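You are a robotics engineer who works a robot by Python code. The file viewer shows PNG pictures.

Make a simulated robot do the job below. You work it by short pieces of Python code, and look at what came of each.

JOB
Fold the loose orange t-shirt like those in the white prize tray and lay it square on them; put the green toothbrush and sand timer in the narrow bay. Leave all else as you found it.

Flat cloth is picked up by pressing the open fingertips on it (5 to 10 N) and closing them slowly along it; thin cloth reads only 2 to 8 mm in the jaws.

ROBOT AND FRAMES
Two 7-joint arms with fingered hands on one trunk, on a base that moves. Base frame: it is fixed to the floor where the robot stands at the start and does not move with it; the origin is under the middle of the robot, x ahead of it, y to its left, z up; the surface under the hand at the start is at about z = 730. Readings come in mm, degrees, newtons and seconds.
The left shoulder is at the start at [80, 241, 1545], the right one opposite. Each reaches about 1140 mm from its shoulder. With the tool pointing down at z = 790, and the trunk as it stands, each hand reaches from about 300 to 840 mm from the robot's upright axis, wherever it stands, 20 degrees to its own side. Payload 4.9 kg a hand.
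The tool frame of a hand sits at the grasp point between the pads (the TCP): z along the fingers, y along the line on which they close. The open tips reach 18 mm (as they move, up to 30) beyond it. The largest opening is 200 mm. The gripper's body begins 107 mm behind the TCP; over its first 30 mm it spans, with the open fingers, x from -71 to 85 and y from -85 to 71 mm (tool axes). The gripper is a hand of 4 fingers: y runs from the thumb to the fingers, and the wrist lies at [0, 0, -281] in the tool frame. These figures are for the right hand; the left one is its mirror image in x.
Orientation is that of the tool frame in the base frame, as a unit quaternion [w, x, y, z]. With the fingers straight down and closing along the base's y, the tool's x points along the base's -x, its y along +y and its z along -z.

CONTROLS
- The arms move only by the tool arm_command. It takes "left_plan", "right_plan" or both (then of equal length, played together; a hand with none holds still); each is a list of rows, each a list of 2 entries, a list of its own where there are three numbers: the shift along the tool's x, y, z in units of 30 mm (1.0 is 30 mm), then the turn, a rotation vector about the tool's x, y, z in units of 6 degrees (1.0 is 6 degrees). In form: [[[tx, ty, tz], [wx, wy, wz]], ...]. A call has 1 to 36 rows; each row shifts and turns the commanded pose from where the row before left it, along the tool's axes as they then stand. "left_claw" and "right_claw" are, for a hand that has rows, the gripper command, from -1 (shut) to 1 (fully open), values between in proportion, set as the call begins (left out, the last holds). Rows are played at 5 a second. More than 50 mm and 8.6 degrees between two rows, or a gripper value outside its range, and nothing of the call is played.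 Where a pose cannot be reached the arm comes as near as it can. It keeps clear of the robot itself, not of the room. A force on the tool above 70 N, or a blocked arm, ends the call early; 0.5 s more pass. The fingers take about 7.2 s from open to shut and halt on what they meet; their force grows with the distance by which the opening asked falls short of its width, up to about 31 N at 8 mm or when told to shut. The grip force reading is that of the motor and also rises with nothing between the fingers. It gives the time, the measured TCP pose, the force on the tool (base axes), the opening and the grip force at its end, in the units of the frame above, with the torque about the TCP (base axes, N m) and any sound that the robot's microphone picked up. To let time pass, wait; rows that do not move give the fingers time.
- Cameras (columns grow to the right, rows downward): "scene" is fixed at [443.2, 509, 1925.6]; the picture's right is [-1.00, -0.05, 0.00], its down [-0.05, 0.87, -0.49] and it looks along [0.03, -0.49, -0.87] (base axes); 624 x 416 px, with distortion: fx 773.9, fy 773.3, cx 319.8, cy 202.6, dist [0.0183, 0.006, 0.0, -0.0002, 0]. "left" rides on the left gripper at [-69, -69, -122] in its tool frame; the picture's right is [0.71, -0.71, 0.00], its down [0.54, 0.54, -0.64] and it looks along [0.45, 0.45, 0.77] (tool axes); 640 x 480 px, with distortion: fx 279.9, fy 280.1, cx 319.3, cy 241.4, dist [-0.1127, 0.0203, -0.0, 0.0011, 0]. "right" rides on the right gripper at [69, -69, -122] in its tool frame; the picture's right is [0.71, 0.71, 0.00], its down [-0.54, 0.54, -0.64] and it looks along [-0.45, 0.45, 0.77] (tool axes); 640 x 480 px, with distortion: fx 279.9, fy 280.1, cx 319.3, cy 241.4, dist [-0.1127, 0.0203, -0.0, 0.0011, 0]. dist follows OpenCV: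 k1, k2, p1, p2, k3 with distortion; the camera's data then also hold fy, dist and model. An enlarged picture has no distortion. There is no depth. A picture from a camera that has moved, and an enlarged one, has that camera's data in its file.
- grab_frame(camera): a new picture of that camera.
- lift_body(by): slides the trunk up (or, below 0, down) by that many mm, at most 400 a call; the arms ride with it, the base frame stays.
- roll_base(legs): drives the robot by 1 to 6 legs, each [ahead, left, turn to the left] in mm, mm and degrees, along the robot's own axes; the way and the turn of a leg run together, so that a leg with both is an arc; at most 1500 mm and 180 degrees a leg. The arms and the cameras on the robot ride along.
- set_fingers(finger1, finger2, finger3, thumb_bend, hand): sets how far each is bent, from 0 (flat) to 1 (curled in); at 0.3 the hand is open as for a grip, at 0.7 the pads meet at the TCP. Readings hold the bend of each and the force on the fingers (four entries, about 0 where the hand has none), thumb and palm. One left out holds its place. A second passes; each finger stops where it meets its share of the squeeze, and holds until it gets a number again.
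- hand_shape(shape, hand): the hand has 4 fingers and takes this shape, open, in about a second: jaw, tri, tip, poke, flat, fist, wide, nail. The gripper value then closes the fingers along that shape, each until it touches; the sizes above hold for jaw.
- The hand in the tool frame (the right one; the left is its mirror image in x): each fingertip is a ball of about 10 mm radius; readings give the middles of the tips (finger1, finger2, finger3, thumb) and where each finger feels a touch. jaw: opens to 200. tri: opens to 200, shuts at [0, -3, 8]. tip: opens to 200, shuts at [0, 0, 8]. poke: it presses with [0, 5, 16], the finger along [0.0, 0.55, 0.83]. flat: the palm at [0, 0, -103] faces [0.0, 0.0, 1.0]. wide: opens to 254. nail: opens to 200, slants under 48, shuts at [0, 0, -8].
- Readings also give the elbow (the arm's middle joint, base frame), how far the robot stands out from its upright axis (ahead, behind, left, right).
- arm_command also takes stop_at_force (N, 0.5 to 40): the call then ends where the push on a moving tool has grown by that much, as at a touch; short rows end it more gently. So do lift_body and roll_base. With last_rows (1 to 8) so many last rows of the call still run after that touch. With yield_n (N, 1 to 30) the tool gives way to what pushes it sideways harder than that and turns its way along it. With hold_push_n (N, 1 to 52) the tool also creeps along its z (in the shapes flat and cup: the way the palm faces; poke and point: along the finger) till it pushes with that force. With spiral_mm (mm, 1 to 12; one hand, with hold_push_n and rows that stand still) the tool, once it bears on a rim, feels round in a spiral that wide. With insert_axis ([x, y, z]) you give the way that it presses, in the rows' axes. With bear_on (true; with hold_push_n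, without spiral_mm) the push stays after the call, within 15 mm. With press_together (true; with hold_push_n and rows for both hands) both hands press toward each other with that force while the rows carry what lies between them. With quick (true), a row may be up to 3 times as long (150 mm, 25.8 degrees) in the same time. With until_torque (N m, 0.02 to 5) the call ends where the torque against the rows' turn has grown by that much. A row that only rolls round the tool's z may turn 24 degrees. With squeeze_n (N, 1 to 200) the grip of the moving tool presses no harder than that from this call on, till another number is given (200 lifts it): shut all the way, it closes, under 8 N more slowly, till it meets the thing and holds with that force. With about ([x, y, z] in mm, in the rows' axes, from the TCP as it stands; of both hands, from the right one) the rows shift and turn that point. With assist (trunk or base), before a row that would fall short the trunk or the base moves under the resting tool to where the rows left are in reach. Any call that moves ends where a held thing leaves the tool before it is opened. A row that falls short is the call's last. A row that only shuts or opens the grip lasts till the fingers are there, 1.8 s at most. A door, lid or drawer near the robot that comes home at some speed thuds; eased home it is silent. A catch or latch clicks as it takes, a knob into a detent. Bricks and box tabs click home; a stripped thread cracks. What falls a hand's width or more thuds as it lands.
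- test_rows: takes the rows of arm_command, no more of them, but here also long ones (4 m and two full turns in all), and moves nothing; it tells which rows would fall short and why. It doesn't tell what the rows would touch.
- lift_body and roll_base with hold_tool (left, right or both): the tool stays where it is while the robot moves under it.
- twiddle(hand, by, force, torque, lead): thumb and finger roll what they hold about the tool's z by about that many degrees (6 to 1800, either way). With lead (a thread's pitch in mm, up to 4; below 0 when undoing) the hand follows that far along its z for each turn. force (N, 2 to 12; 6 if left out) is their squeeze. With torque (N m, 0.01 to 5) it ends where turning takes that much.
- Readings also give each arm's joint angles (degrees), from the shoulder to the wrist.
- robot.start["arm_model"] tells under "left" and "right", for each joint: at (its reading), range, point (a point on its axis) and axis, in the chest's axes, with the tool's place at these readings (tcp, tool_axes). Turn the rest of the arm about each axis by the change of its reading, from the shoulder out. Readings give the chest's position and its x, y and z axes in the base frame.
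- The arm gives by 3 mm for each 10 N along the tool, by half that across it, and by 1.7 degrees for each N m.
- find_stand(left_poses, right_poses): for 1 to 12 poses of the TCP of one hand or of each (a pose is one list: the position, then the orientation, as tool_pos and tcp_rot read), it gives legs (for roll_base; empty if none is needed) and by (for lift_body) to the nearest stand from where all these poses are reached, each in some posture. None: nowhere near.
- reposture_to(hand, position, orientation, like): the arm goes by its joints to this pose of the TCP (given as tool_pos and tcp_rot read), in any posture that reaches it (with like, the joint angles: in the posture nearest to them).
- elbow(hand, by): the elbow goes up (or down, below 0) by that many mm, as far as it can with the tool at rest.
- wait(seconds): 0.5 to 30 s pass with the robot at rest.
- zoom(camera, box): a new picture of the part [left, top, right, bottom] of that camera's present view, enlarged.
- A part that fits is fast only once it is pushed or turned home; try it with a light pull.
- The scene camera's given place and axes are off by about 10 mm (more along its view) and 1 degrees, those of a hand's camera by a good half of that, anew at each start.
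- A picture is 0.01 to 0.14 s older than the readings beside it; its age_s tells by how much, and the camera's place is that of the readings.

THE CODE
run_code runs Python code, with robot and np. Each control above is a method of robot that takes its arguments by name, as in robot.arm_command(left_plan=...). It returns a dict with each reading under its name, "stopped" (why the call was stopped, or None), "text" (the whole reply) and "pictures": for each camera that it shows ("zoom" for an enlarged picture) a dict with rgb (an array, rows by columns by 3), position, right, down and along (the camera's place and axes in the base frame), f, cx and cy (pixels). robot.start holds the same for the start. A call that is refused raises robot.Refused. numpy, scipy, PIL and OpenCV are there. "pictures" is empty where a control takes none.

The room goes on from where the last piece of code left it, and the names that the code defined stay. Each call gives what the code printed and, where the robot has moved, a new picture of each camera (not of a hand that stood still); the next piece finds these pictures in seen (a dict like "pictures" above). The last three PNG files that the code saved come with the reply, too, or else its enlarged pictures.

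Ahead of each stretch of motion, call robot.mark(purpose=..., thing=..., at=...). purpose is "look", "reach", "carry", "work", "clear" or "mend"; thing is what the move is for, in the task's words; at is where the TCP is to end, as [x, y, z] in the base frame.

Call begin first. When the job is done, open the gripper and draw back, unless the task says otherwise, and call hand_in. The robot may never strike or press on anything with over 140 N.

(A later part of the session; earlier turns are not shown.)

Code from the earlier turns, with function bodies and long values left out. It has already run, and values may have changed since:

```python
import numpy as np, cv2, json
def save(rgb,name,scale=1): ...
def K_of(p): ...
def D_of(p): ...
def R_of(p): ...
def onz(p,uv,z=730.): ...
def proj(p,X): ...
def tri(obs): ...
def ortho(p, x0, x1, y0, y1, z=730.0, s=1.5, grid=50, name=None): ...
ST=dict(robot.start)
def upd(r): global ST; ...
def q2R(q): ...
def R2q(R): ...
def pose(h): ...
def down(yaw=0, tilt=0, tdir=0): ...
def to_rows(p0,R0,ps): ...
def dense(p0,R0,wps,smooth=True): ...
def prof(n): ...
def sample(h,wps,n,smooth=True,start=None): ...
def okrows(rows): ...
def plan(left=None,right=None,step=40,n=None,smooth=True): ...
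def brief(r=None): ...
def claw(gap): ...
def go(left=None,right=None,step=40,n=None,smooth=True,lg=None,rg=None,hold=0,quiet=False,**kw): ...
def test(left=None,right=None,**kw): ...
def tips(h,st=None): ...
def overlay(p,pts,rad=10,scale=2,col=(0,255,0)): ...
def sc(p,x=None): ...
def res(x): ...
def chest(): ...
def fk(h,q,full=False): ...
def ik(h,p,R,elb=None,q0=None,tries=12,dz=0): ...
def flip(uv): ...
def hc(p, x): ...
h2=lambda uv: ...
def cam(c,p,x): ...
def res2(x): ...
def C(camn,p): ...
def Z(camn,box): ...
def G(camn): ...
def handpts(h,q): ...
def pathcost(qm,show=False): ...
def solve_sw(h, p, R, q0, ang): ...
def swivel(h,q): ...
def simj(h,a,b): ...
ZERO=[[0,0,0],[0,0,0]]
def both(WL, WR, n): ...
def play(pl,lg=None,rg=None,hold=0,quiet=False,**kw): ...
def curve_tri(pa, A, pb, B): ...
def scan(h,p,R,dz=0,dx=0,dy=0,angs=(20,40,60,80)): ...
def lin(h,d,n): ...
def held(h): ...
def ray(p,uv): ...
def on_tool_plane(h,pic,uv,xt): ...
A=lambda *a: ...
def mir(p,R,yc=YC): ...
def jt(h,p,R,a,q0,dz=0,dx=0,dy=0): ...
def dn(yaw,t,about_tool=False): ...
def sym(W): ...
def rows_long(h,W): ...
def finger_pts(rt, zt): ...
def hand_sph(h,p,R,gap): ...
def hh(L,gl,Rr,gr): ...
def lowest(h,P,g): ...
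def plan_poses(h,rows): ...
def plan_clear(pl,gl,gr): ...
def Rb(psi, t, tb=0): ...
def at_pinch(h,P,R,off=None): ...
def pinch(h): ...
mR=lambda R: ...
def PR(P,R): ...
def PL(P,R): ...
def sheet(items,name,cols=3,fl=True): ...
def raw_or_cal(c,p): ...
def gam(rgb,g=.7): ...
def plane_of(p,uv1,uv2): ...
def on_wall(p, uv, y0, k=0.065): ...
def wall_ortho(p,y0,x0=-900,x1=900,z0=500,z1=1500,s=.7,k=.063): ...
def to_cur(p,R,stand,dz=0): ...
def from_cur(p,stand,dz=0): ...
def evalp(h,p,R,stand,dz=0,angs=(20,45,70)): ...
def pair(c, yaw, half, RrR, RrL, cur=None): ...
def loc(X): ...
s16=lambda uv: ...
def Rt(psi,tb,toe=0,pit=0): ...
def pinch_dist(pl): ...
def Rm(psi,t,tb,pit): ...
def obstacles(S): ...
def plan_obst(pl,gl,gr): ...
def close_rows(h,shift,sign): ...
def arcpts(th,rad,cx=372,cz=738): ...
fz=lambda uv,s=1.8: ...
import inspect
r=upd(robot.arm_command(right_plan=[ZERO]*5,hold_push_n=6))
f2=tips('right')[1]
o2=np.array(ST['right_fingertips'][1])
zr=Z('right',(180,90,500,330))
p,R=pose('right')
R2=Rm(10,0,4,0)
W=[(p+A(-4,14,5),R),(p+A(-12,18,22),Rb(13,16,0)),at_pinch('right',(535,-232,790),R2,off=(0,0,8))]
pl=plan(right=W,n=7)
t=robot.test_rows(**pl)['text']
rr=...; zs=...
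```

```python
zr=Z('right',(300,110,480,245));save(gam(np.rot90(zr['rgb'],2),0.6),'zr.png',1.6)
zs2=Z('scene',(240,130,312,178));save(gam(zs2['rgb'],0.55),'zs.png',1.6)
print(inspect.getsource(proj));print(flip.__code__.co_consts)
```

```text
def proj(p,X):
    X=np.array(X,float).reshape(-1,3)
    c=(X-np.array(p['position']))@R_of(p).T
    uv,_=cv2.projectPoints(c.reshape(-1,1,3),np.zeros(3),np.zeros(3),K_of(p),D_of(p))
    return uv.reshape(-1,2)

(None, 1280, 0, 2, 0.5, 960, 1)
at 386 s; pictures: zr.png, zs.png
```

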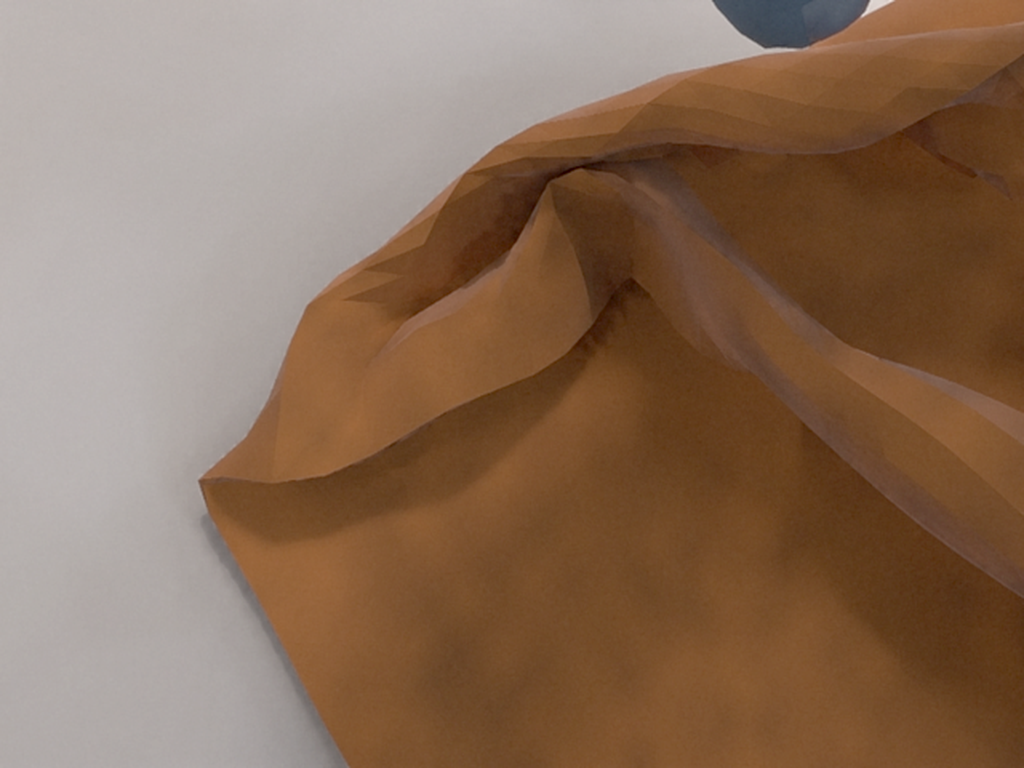

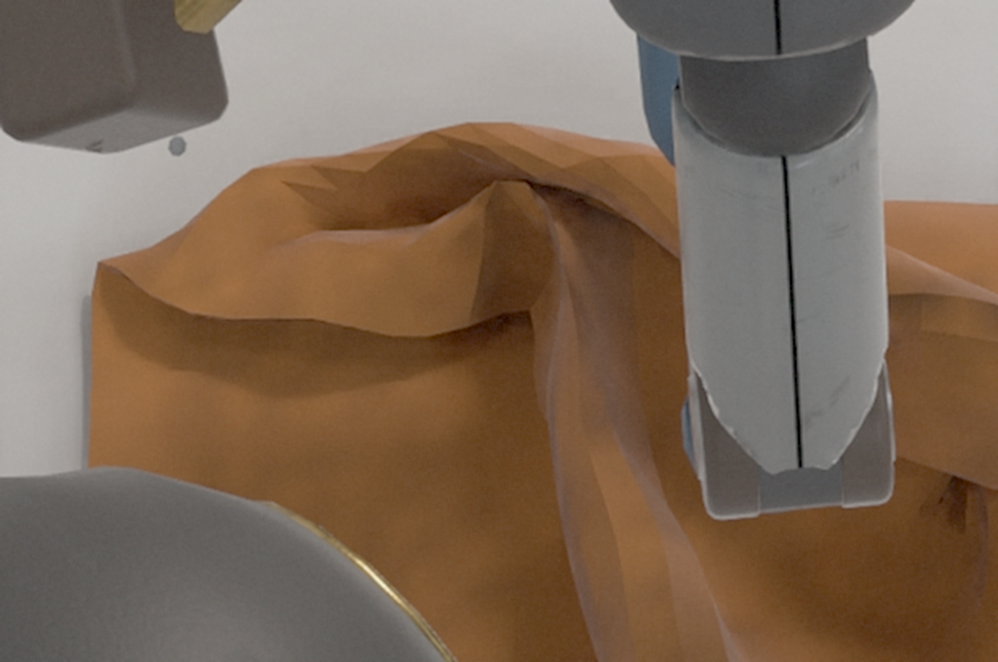

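```python
for nm,a,b in [('corner',(201,482),(99,263)),('seam hem',(592,322),(470,325)),('seam top',(552,182),(497,183)),('notch',(633,279),(530,312)),('edge mid',(440,415),(315,320)),('edge2',(300,480),(200,317)),('rollA',(340,300),(283,182)),('rollB',(463,173),(440,129)),('rollC',(308,305),(252,170))]:
    X,e=tri([(zr,[fz(a,1.6)]),(zs2,[(b[0]/1.6,b[1]/1.6)])]);print(nm,X.round(),np.round(e,1))
```

```text
corner [ 627. -280.  705.] [0.8 0.8]
seam hem [ 573. -255.  735.] [1.3 1.3]
seam top [ 570. -267.  753.] [1.3 1.3]
notch [ 565. -258.  735.] [1.3 1.3]
edge mid [ 594. -259.  727.] [0.6 0.6]
edge2 [ 615. -276.  699.] [0.6 0.6]
rollA [ 598. -269.  747.] [1.3 1.3]
rollB [ 578. -275.  751.] [1. 1.]
rollC [ 601. -265.  756.] [1.3 1.3]
at 386 s; pictures: none, as the robot has not moved
```

```python
im=ortho(rr,440,640,-340,-140,z=740,s=4.5,grid=20)
save(gam(im,0.65),'o.png')
im=ortho(zs,440,640,-340,-140,z=740,s=4.5,grid=20)
save(gam(im,0.65),'o2.png')
```

```text
at 386 s; pictures: o.png, o2.png
```

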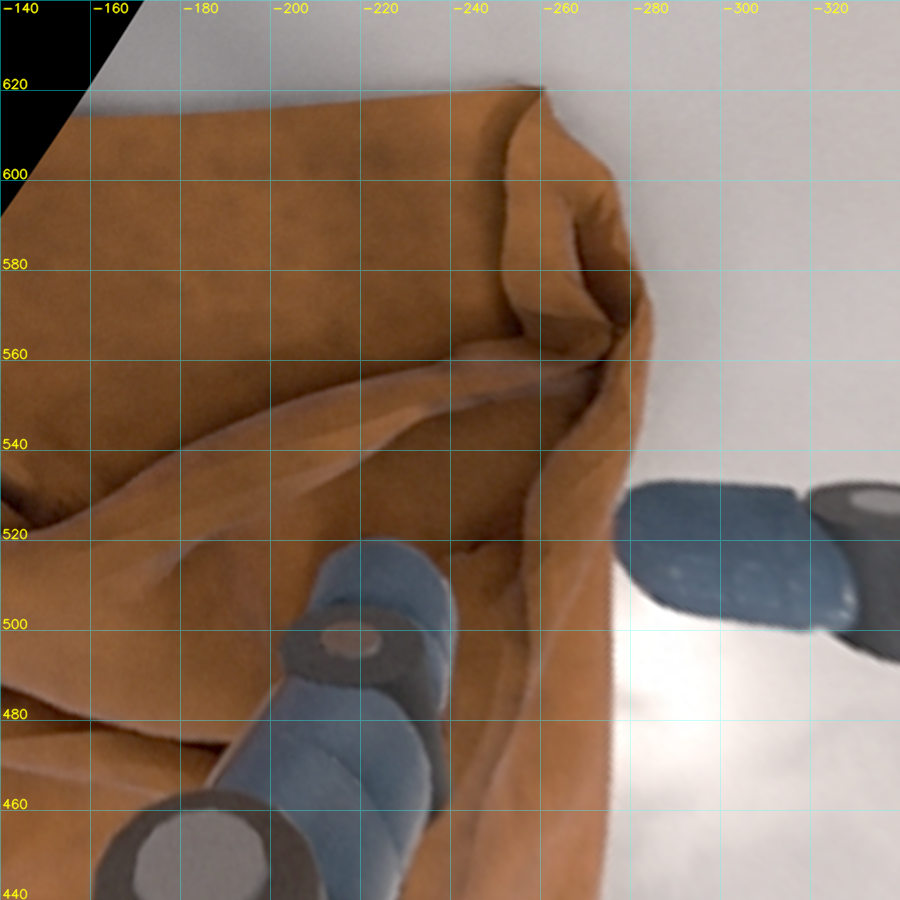

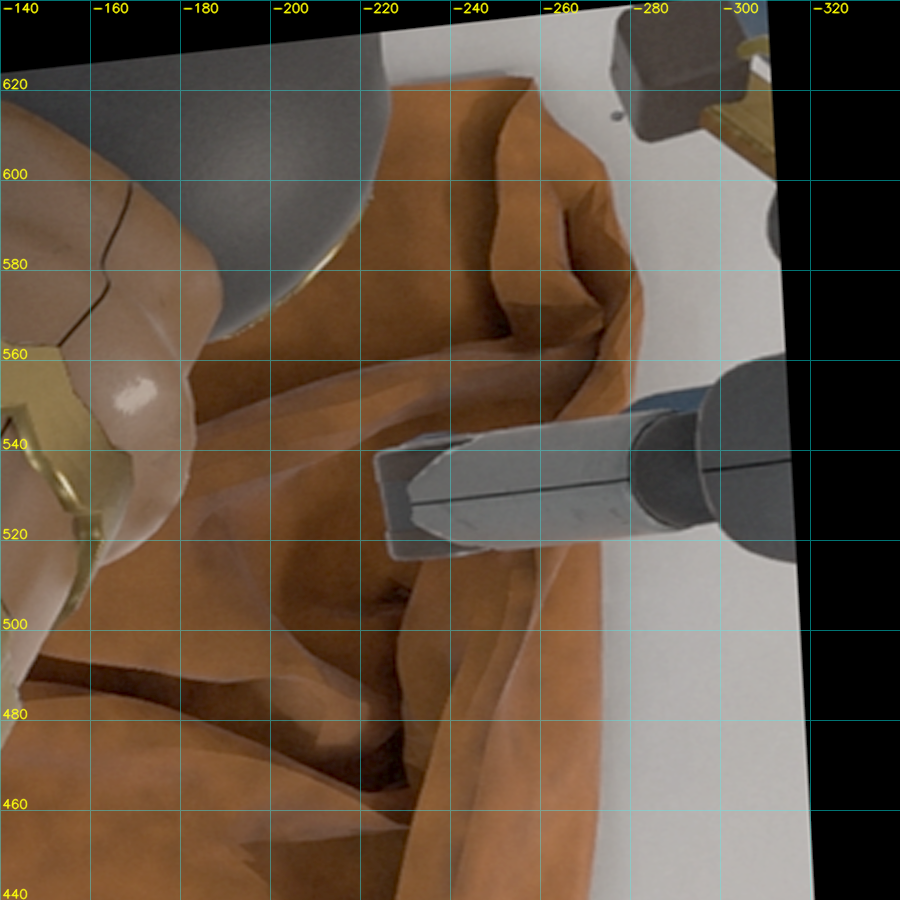

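```python
R2=Rm(12,0,0,0);oth=(0,-33,8)
W=[at_pinch('right',(531,-222,765),Rm(11,0,2,0),off=oth),at_pinch('right',(533,-227,745.5),R2,off=oth)]
pl=plan(right=W,n=5)
print(plan_clear(pl,0,46),plan_obst(pl,0,46))
robot.mark(purpose='mend',thing='orange t-shirt side flap',at=at_pinch('right',(552,-285,745),R2,off=oth)[0].round().tolist())
play(pl,rg=46,quiet=True)
print(tips('right').round(1),ST['right_ft_force'])
zr=Z('right',(180,90,500,330));save(gam(np.rot90(zr['rgb'],2),0.7),'zr0.png',1.3)
o2=np.array(ST['right_fingertips'][3])
W=[at_pinch('right',(540,-255,744.5),Rm(14,0,0,0),off=o2),at_pinch('right',(552,-285,744.5),Rm(17,0,0,0),off=o2)]
pl=plan(right=W,n=8)
play(pl)
print(tips('right').round(1),held('left'))
zr=Z('right',(180,90,500,330));save(gam(np.rot90(zr['rgb'],2),0.7),'zr.png',1.3)
zs=Z('scene',(230,100,410,220));save(gam(zs['rgb'],0.6),'zs.png',1.6)
```

```text
[(50, 'cam', 'cam'), (56, 'cam', 'cam'), (60, 'cam', 'cam'), (64, 'cam', 'cam'), (66, 'cam', 'cam')] {'right': {'back': 55, 'table': 4}}
[[ 683.5 -229.1  766.1]
 [ 546.8 -290.9  744.9]
 [ 397.7 -287.4  766.3]
 [ 533.8 -226.2  744.8]] [0.2, -1.0, 0.8]
left p [588.  -17.6 783. ] z [ 0.07 -0.13 -0.99] y [ 0.27  0.96 -0.11] F [-0.7, 0.4, -0.8] gap 0.0 grip 13.7 J [25.7, 64.5, -103.9, 59.2, 76.9, -57.6, 113.3] elb [251.0, 230.0, 1243.0]
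right p [ 561.9 -317.   752.3] z [ 0. -0. -1.] y [ 0.29 -0.96  0.  ] F [-0.6, -0.4, 0.9] gap 45.8 grip 0.1 J [24.8, 62.3, -103.9, 56.3, 72.3, -64.1, 112.3] elb [246.0, -516.0, 1228.0]
t 389.3 stopped None chest [-197.9, -148.3, 1444.5]
  > right joints allow a turn about the tool's z of: [60.0, -280.0]
[[ 701.6 -274.6  765.5]
 [ 571.1 -348.6  744.5]
 [ 422.3 -358.6  765.7]
 [ 552.3 -285.3  744. ]] (18.0, [-0.0, 6.0, 11.0], [-0.0, -12.0, 12.0], 13.7)
at 389 s; pictures: scene, right, zr0.png, zr.png, zs.png
```

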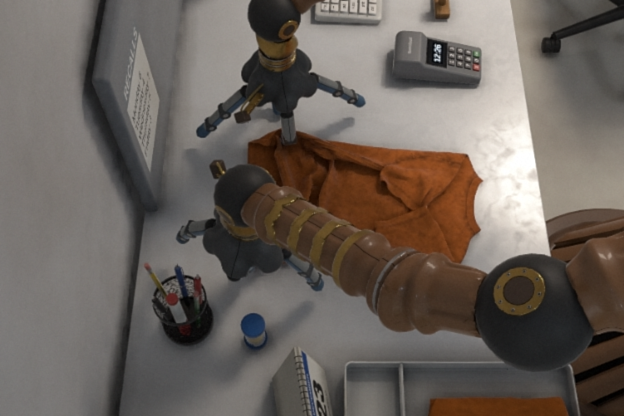

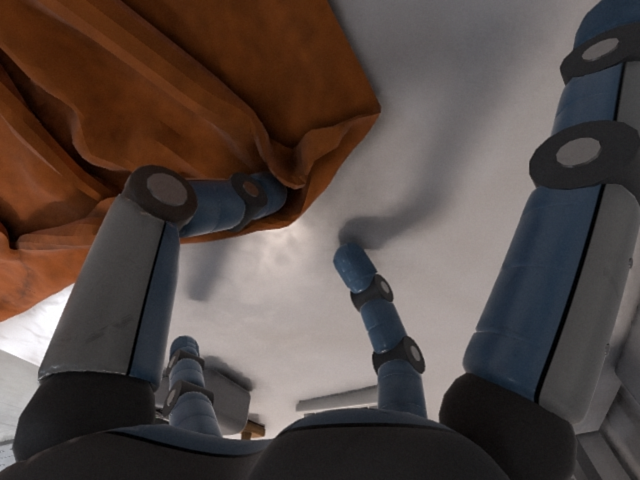

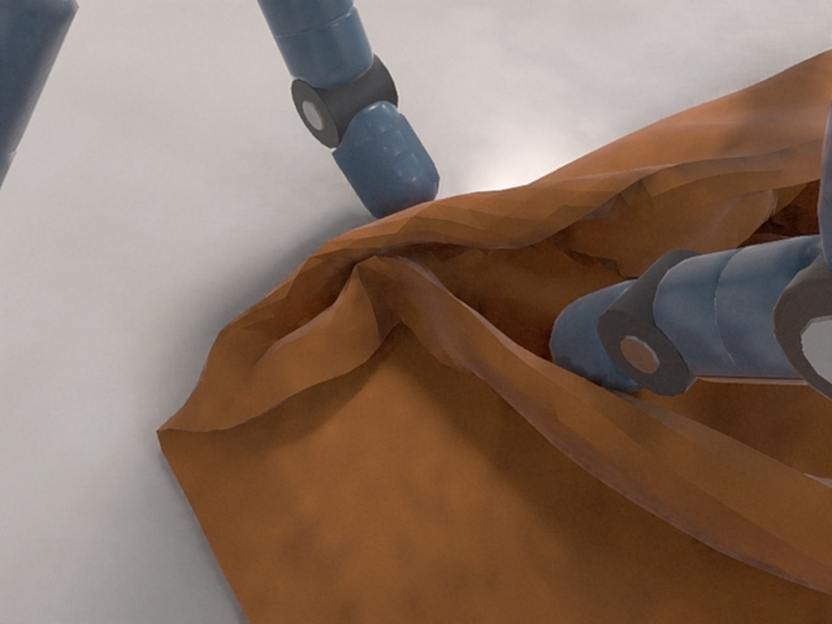

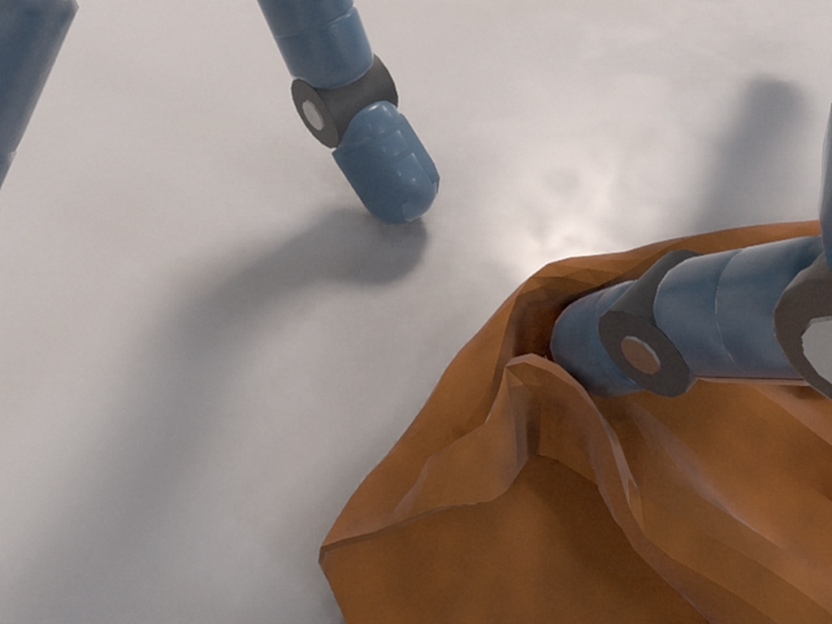

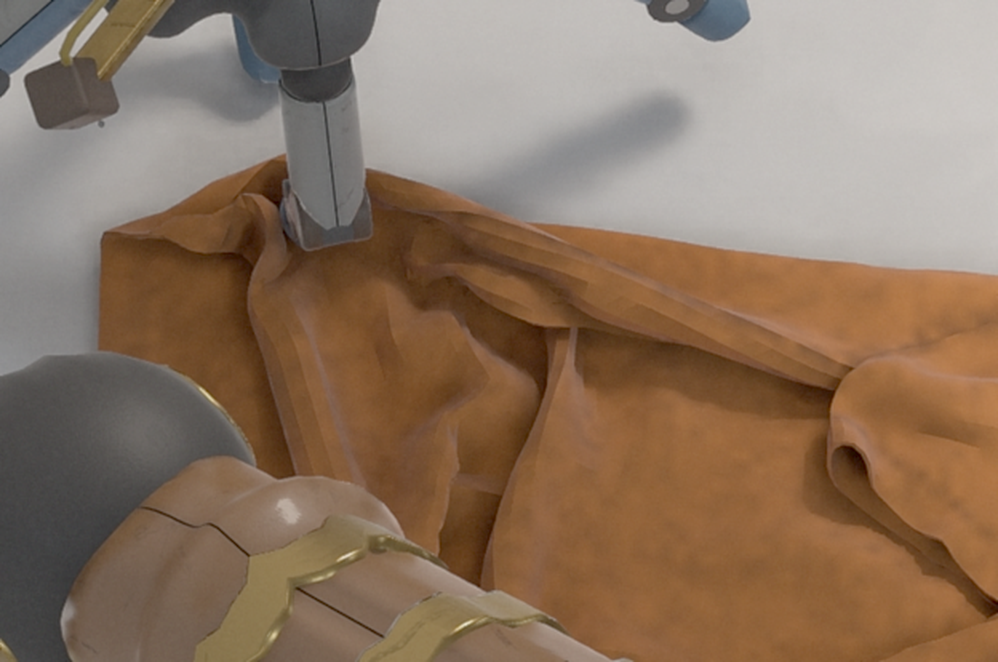

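```python
o2=np.array(ST['right_fingertips'][3])
W=[at_pinch('right',(566,-304,744.5),Rm(22,0,0,0),off=o2),at_pinch('right',(588,-316,744.5),Rm(32,0,0,0),off=o2)]
pl=plan(right=W,n=7)
print(plan_obst(pl,0,46))
t=robot.test_rows(**pl)['text'];print(t)
if t.startswith('every row'):
    play(pl)
    print(tips('right').round(1),held('left'))
    zr=Z('right',(140,60,460,300));save(gam(np.rot90(zr['rgb'],2),0.7),'zr.png',1.5)
    zs=Z('scene',(220,90,400,210));save(gam(zs['rgb'],0.6),'zs.png',1.6)
```

```text
{'right': {'back': 9, 'table': 3}}
every row is in reach
right fingertips at the last pose, as now bent (base frame): [[729.0, -266.0, 766.0], [623.0, -372.0, 745.0], [482.0, -422.0, 766.0], [588.0, -316.0, 745.0]]
left p [588.  -17.6 783. ] z [ 0.07 -0.13 -0.99] y [ 0.27  0.96 -0.11] F [-0.6, -0.2, -0.9] gap 0.0 grip 14.2 J [25.7, 64.5, -103.9, 59.3, 76.9, -57.6, 113.4] elb [251.0, 230.0, 1243.0]
right p [ 604.6 -343.9  753.1] z [-0. -0. -1.] y [ 0.53 -0.85 -0.  ] F [0.1, -1.3, 0.6] gap 45.8 grip 0.1 J [19.5, 62.3, -99.6, 42.2, 76.7, -63.4, 86.1] elb [258.0, -481.0, 1230.1]
t 392.0 stopped None chest [-197.8, -148.2, 1444.5]
  > right joints allow a turn about the tool's z of: [90.0, -250.0]
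[[ 728.3 -266.3  766. ]
 [ 621.8 -372.   745.2]
 [ 480.9 -420.8  766.8]
 [ 587.  -315.9  744.9]] (18.0, [-0.0, 6.0, 11.0], [-0.0, -12.0, 12.0], 14.2)
at 392 s; pictures: scene, right, zr.png, zs.png
```

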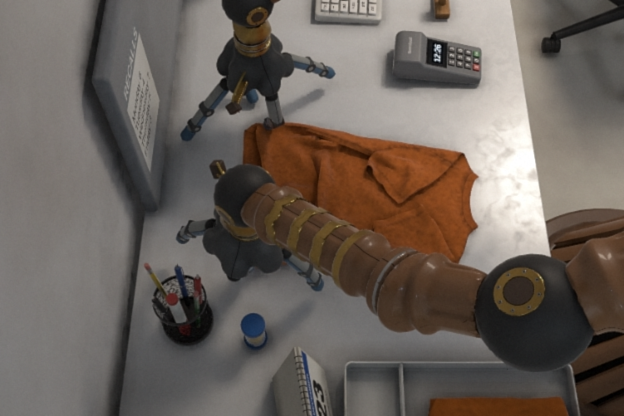

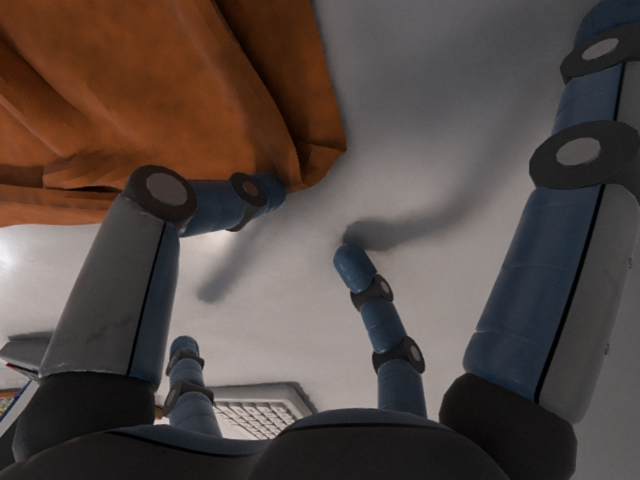

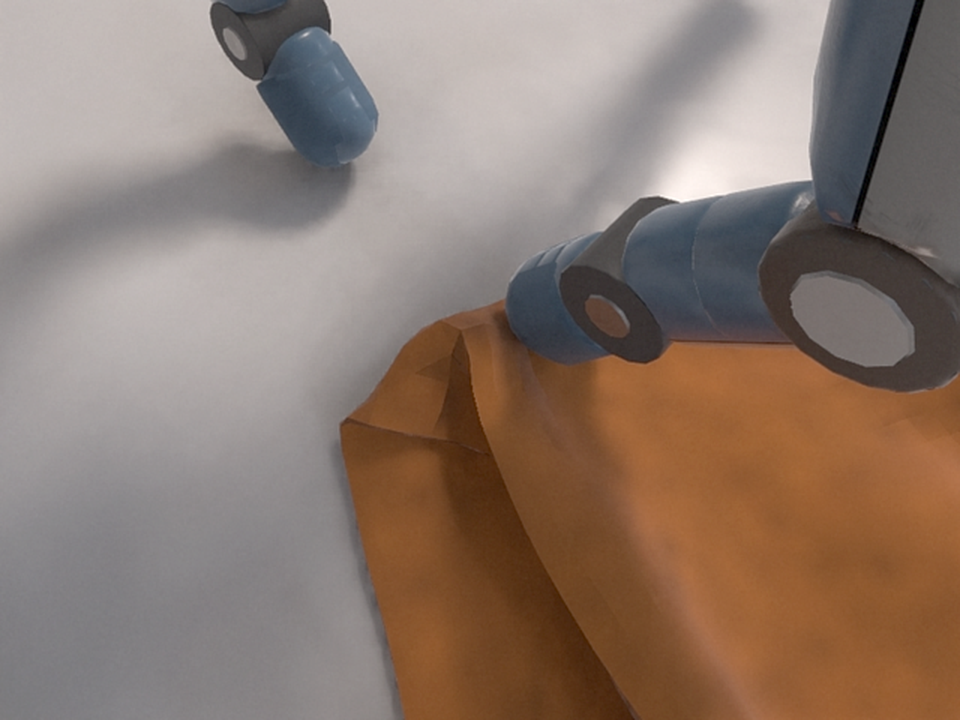

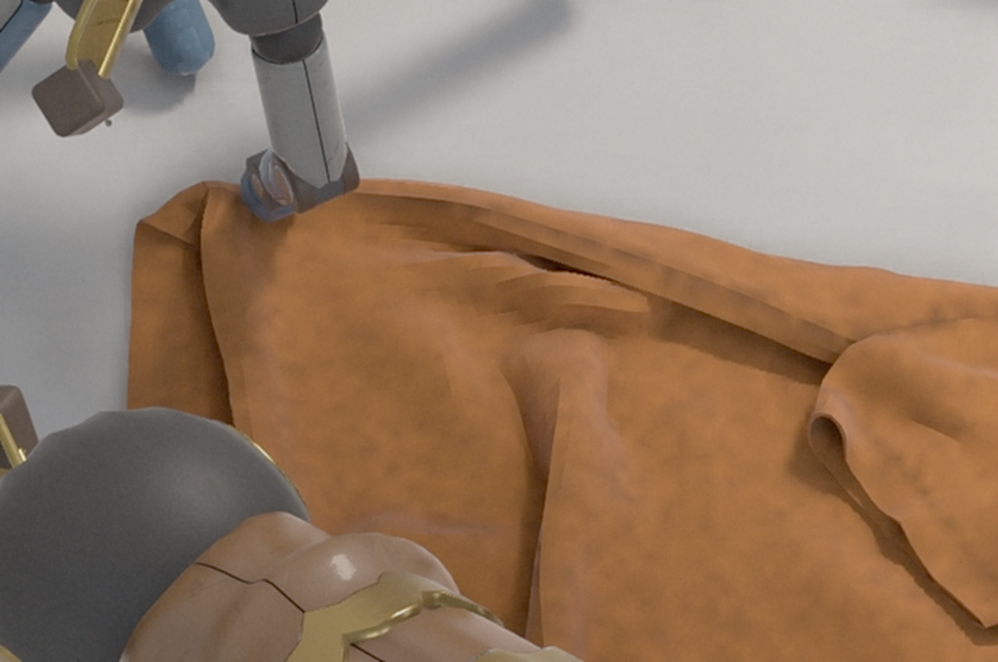

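```python
s=Z('scene',(220,90,520,290));l=G('left');rr=G('right')
save(gam(ortho(s,170,670,-380,60,z=736,s=2,grid=50),0.7),'o.png')
save(gam(ortho(l,170,670,-380,60,z=736,s=2,grid=50),0.9),'o2.png')
save(gam(ortho(rr,170,670,-380,60,z=736,s=2,grid=50),0.7),'o3.png')
```

```text
at 392 s; pictures: o.png, o2.png, o3.png
```

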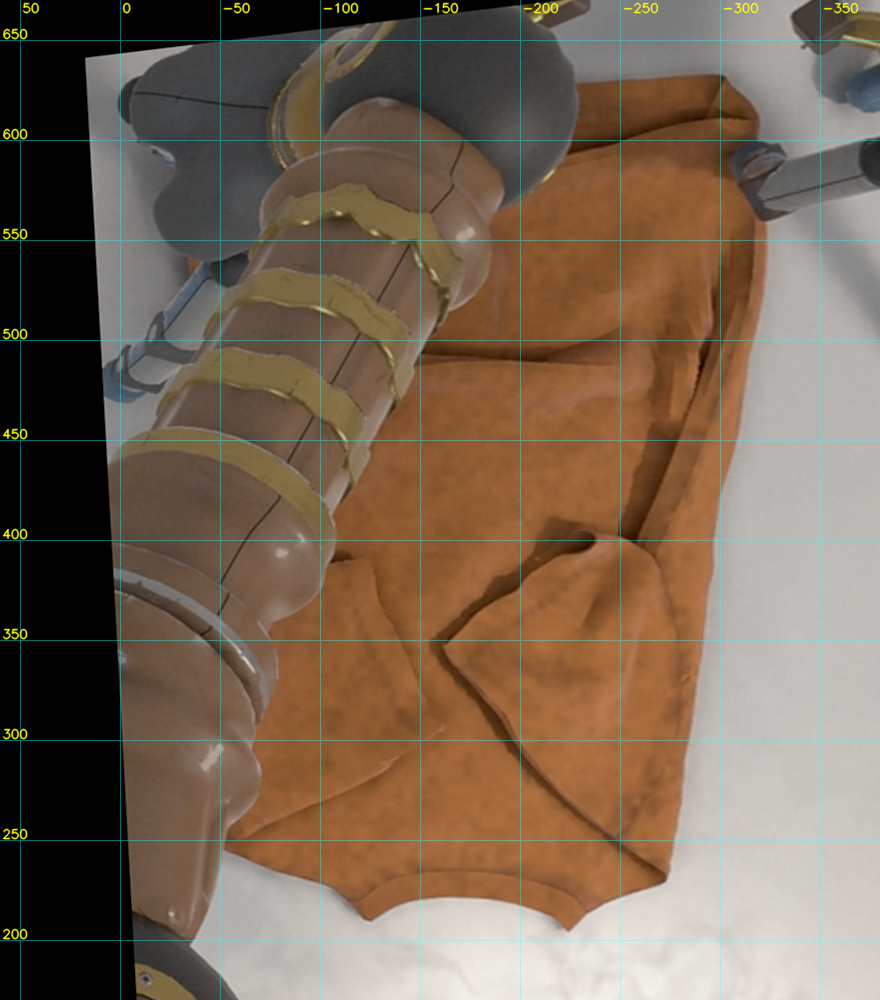

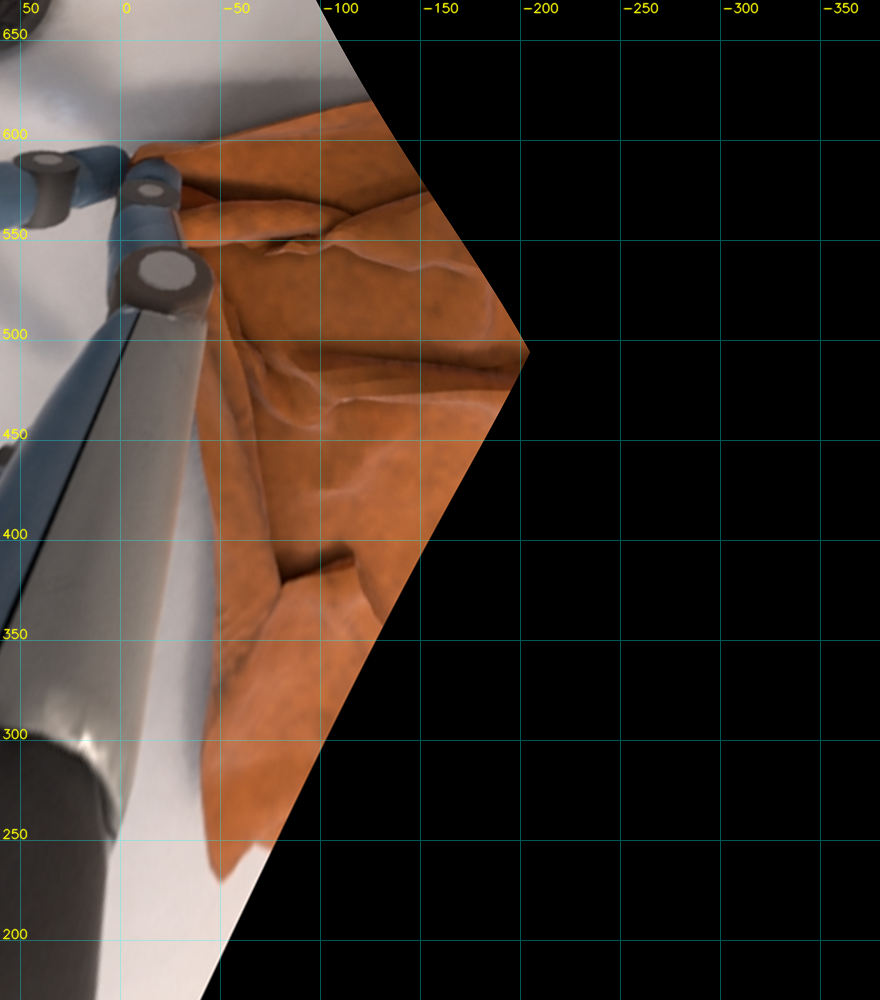

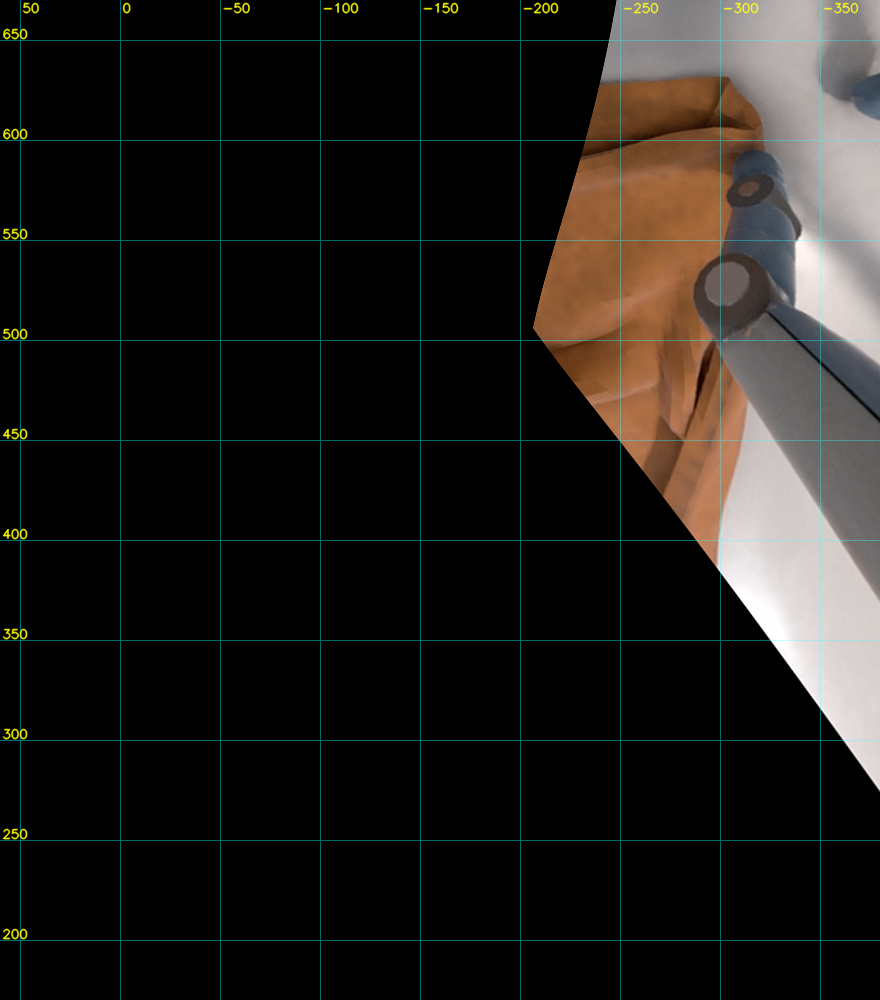

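```python
res=[]
for psi in (-10,0,10,20,30):
  for tb in (15,25,35):
    for pit in (0,6,12):
      for g in (16,30):
        R=Rm(psi,0,tb,pit);offf=(0,g/2+10,8)
        P=at_pinch('right',(600,-180,744),R,off=offf)
        S=hand_sph('right',*P,g)[0]
        c=hh(pose('left'),0,P,g);ob=obstacles(S)
        sp=114+32*min(g,30)/30;zz=8-21*min(g,30)/30
        f1=P[0]+R.apply([sp,0,zz]);f3=P[0]+R.apply([-sp,0,zz])
        res.append((psi,tb,pit,g,c[0],ob['back'],round(f1[2]),round(f3[2])))
for r_ in res:
    if r_[4]>12 and r_[5]>-4 and min(r_[6:])>760: print(r_)
```

```text
(0, 25, 0, 16, 44, 6, 762, 762)
(0, 35, 0, 16, 64, 6, 763, 763)
(10, 25, 0, 30, 21, -1, 784, 763)
(10, 35, 0, 30, 47, -1, 790, 761)
(10, 35, 6, 16, 60, 8, 763, 764)
(20, 25, 6, 30, 14, 5, 780, 767)
(20, 25, 12, 30, 25, 2, 766, 782)
(20, 35, 6, 30, 41, 4, 790, 761)
(20, 35, 12, 16, 55, 13, 763, 764)
(20, 35, 12, 30, 48, 0, 775, 776)
(30, 35, 12, 30, 38, 12, 790, 761)
at 392 s; pictures: none, as the robot has not moved
```

```python
p,R=pose('right');offf=(0,25,8)
Rs_=Rm(8,0,30,2)
W=[(p+A(-3,0,22),Rm(30,0,3,0)),at_pinch('right',(520,-280,795),Rm(18,0,16,2),off=offf),at_pinch('right',(455,-190,780),Rs_,off=offf),at_pinch('right',(446,-180,752),Rs_,off=offf),
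   at_pinch('right',(462,-180,744.5),Rs_,off=offf)]
pl=plan(right=W,step=30)
print(len(pl['right_plan']),min(plan_clear(pl,0,30)),plan_obst(pl,0,30))
W2=W+[at_pinch('right',(598,-178,744.5),Rm(8,0,30,1),off=offf)]
pl2=plan(right=W2,step=30);print(min(plan_clear(pl2,0,30)),plan_obst(pl2,0,30))
t=robot.test_rows(**pl2)['text'];print(t)
if t.startswith('every row'):
    robot.mark(purpose='mend',thing='orange t-shirt ruck',at=W2[-1][0].round().tolist())
    play(pl,rg=30,quiet=True);print(tips('right').round(1))
    pl=plan(right=W2[-1:],n=14);play(pl)
    print(tips('right').round(1),held('left'))
    s=Z('scene',(220,90,520,290));l=G('left');rr=G('right')
    save(gam(ortho(s,170,670,-380,60,z=736,s=2,grid=50),0.7),'o.png')
    save(gam(np.rot90(l['rgb'],2),0.9),'l.png',1.5);save(gam(np.rot90(rr['rgb'],2),0.7),'r.png',1.5)
```

```text
13 (73, 'th', 'cam') {'right': {'back': 9, 'table': 3}}
(30, 'cam', 'cam') {'right': {'back': -2, 'table': 3}}
every row is in reach
right fingertips at the last pose, as now bent (base frame): [[740.0, -149.0, 783.0], [599.0, -185.0, 741.0], [450.0, -185.0, 767.0], [591.0, -128.0, 773.0]]
[[ 604.1 -151.2  779.8]
 [ 461.8 -179.6  744. ]
 [ 319.9 -183.   766. ]
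 [ 455.1 -136.7  769.2]]
left p [588.1 -17.2 783. ] z [ 0.07 -0.13 -0.99] y [ 0.27  0.96 -0.11] F [-0.8, -0.7, -1.3] gap 0.0 grip 14.2 J [25.7, 64.5, -103.9, 59.3, 76.9, -57.6, 113.3] elb [251.0, 230.0, 1243.0]
right p [ 595.7 -159.9  764. ] z [-0.02  0.5  -0.86] y [ 0.14 -0.85 -0.5 ] F [-1.5, -1.7, 1.0] gap 30.4 grip 0.0 J [12.4, 54.9, -80.8, 34.9, 94.5, -57.8, 91.7] elb [244.0, -429.0, 1193.0]
t 398.3 stopped None chest [-197.8, -147.7, 1444.6]
  > right joints allow a turn about the tool's z of: [80.0, -260.0]
[[ 740.5 -148.3  783.3]
 [ 598.4 -175.9  745.3]
 [ 456.9 -181.8  763.1]
 [ 591.7 -134.7  769.6]] (18.0, [-0.0, 6.0, 11.0], [-0.0, -12.0, 12.0], 14.2)
at 398 s; pictures: scene, right, o.png, l.png, r.png
```

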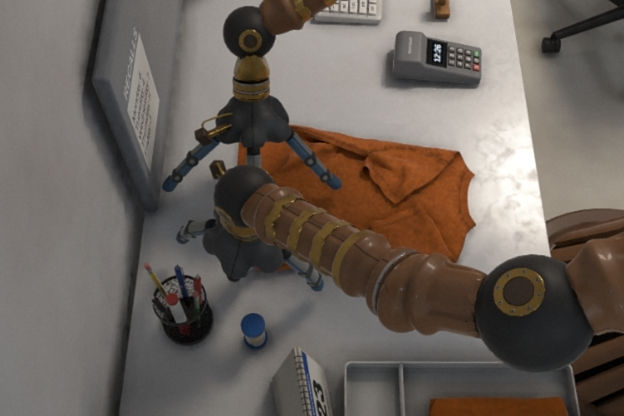

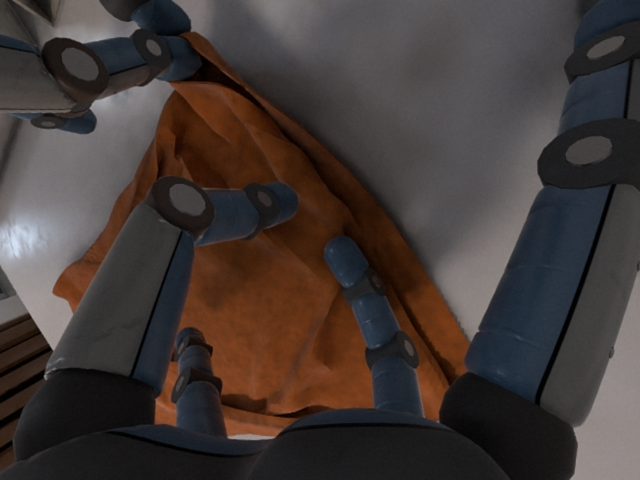

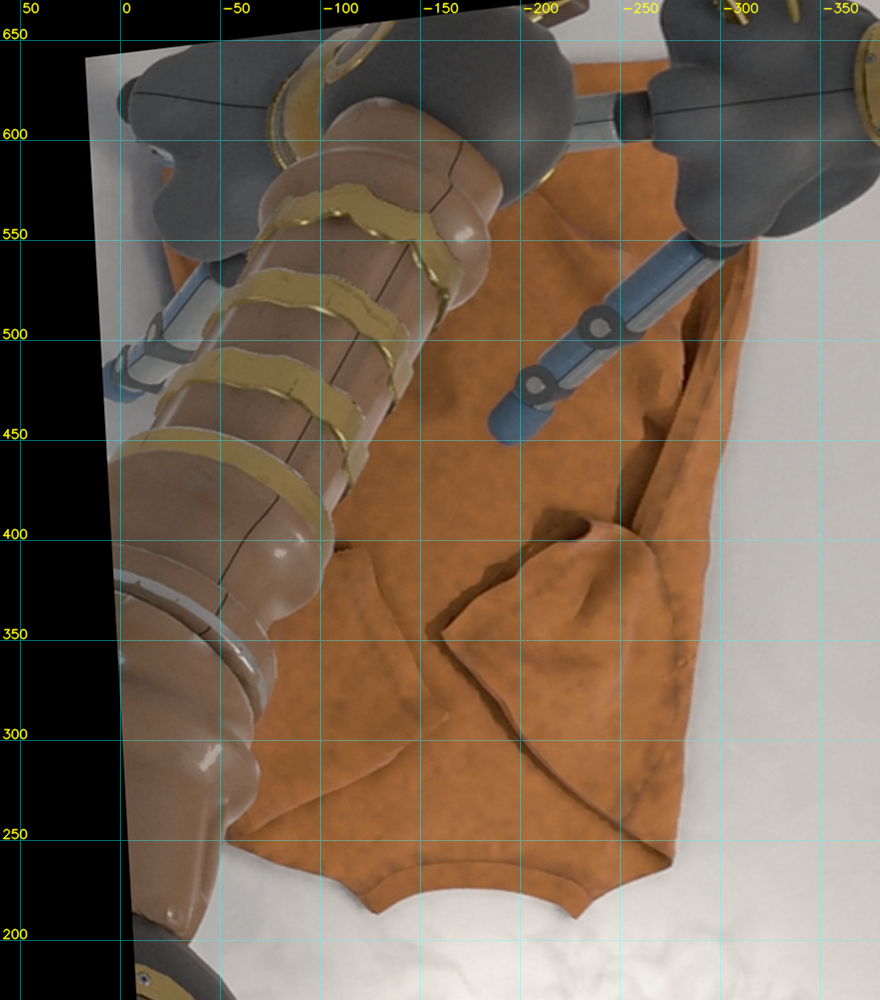

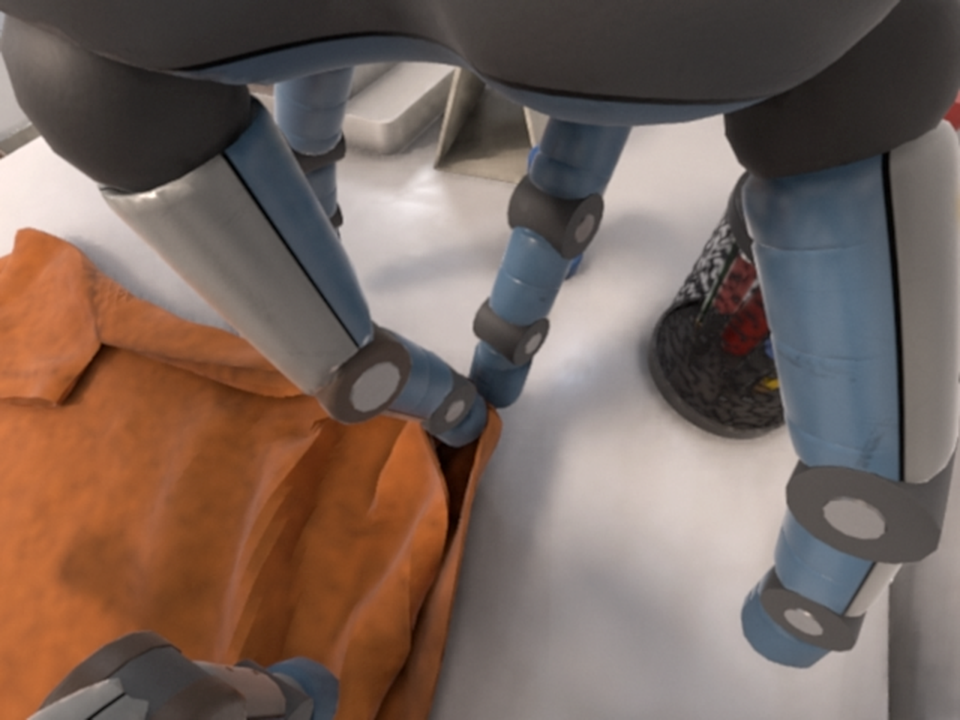

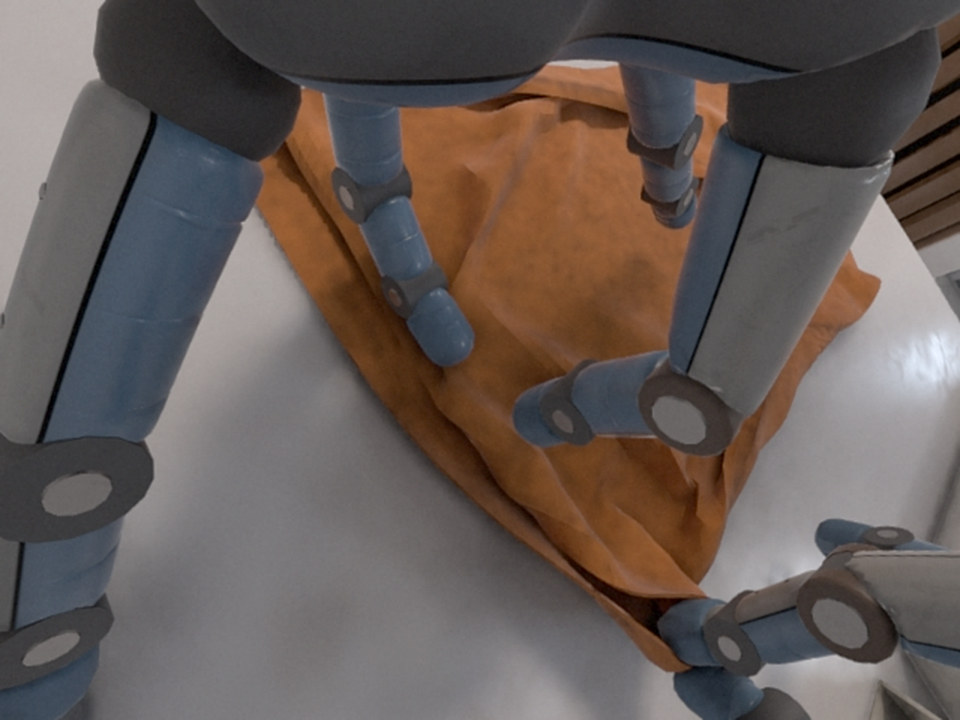

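```python
p,R=pose('right');oc=(0,0,8)
RA=Rb(162,0,2)
W=[(p+A(-8,-12,25),Rm(10,0,28,1)),at_pinch('right',(500,-215,815),Rb(40,0,16),off=oc),at_pinch('right',(400,-200,815),Rb(100,0,6),off=oc),at_pinch('right',(314,-156,790),RA,off=oc)]
pl=plan(right=W,step=42)
print(len(pl['right_plan']),min(plan_clear(pl,0,30)),plan_obst(pl,0,30))
t=robot.test_rows(**pl)['text'];print(t)
if t.startswith('every row') and min(plan_clear(pl,0,30))[0]>15:
    robot.mark(purpose='reach',thing='orange t-shirt left sleeve',at=W[-1][0].round().tolist())
    play(pl,rg=30)
    rr=G('right');zr=Z('right',(150,40,490,295))
    save(gam(np.rot90(zr['rgb'],2),0.7),'zr.png',1.6)
    save(gam(ortho(rr,220,450,-290,-20,z=738,s=3.5,grid=20),0.7),'o.png')
    s=Z('scene',(220,90,520,290));save(gam(ortho(s,170,670,-380,60,z=736,s=2,grid=50),0.7),'o2.png')
```

```text
25 (21, 'th', 's+') {'right': {'back': 1, 'table': 18}}
every row is in reach
right fingertips at the last pose, as now bent (base frame): [[175.0, -111.0, 811.0], [321.0, -133.0, 790.0], [447.0, -200.0, 804.0], [306.0, -180.0, 788.0]]
left p [588.  -17.3 783. ] z [ 0.07 -0.13 -0.99] y [ 0.27  0.96 -0.11] F [-0.9, 0.2, 0.3] gap 0.0 grip 14.2 J [25.5, 64.9, -104.6, 59.1, 77.7, -57.2, 113.3] elb [252.0, 229.0, 1246.0]
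right p [ 313.6 -156.   797.2] z [ 0.    0.03 -1.  ] y [0.31 0.95 0.03] F [-0.4, 0.0, 1.5] gap 30.4 grip 0.1 J [22.1, 74.0, -125.3, 101.5, 63.7, -58.9, 19.9] elb [279.0, -517.0, 1299.0]
t 404.2 stopped None chest [-198.5, -147.8, 1444.5]
  > right joints allow a turn about the tool's z of: [200.0, -200.0]
at 404 s; pictures: scene, right, zr.png, o.png, o2.png
```

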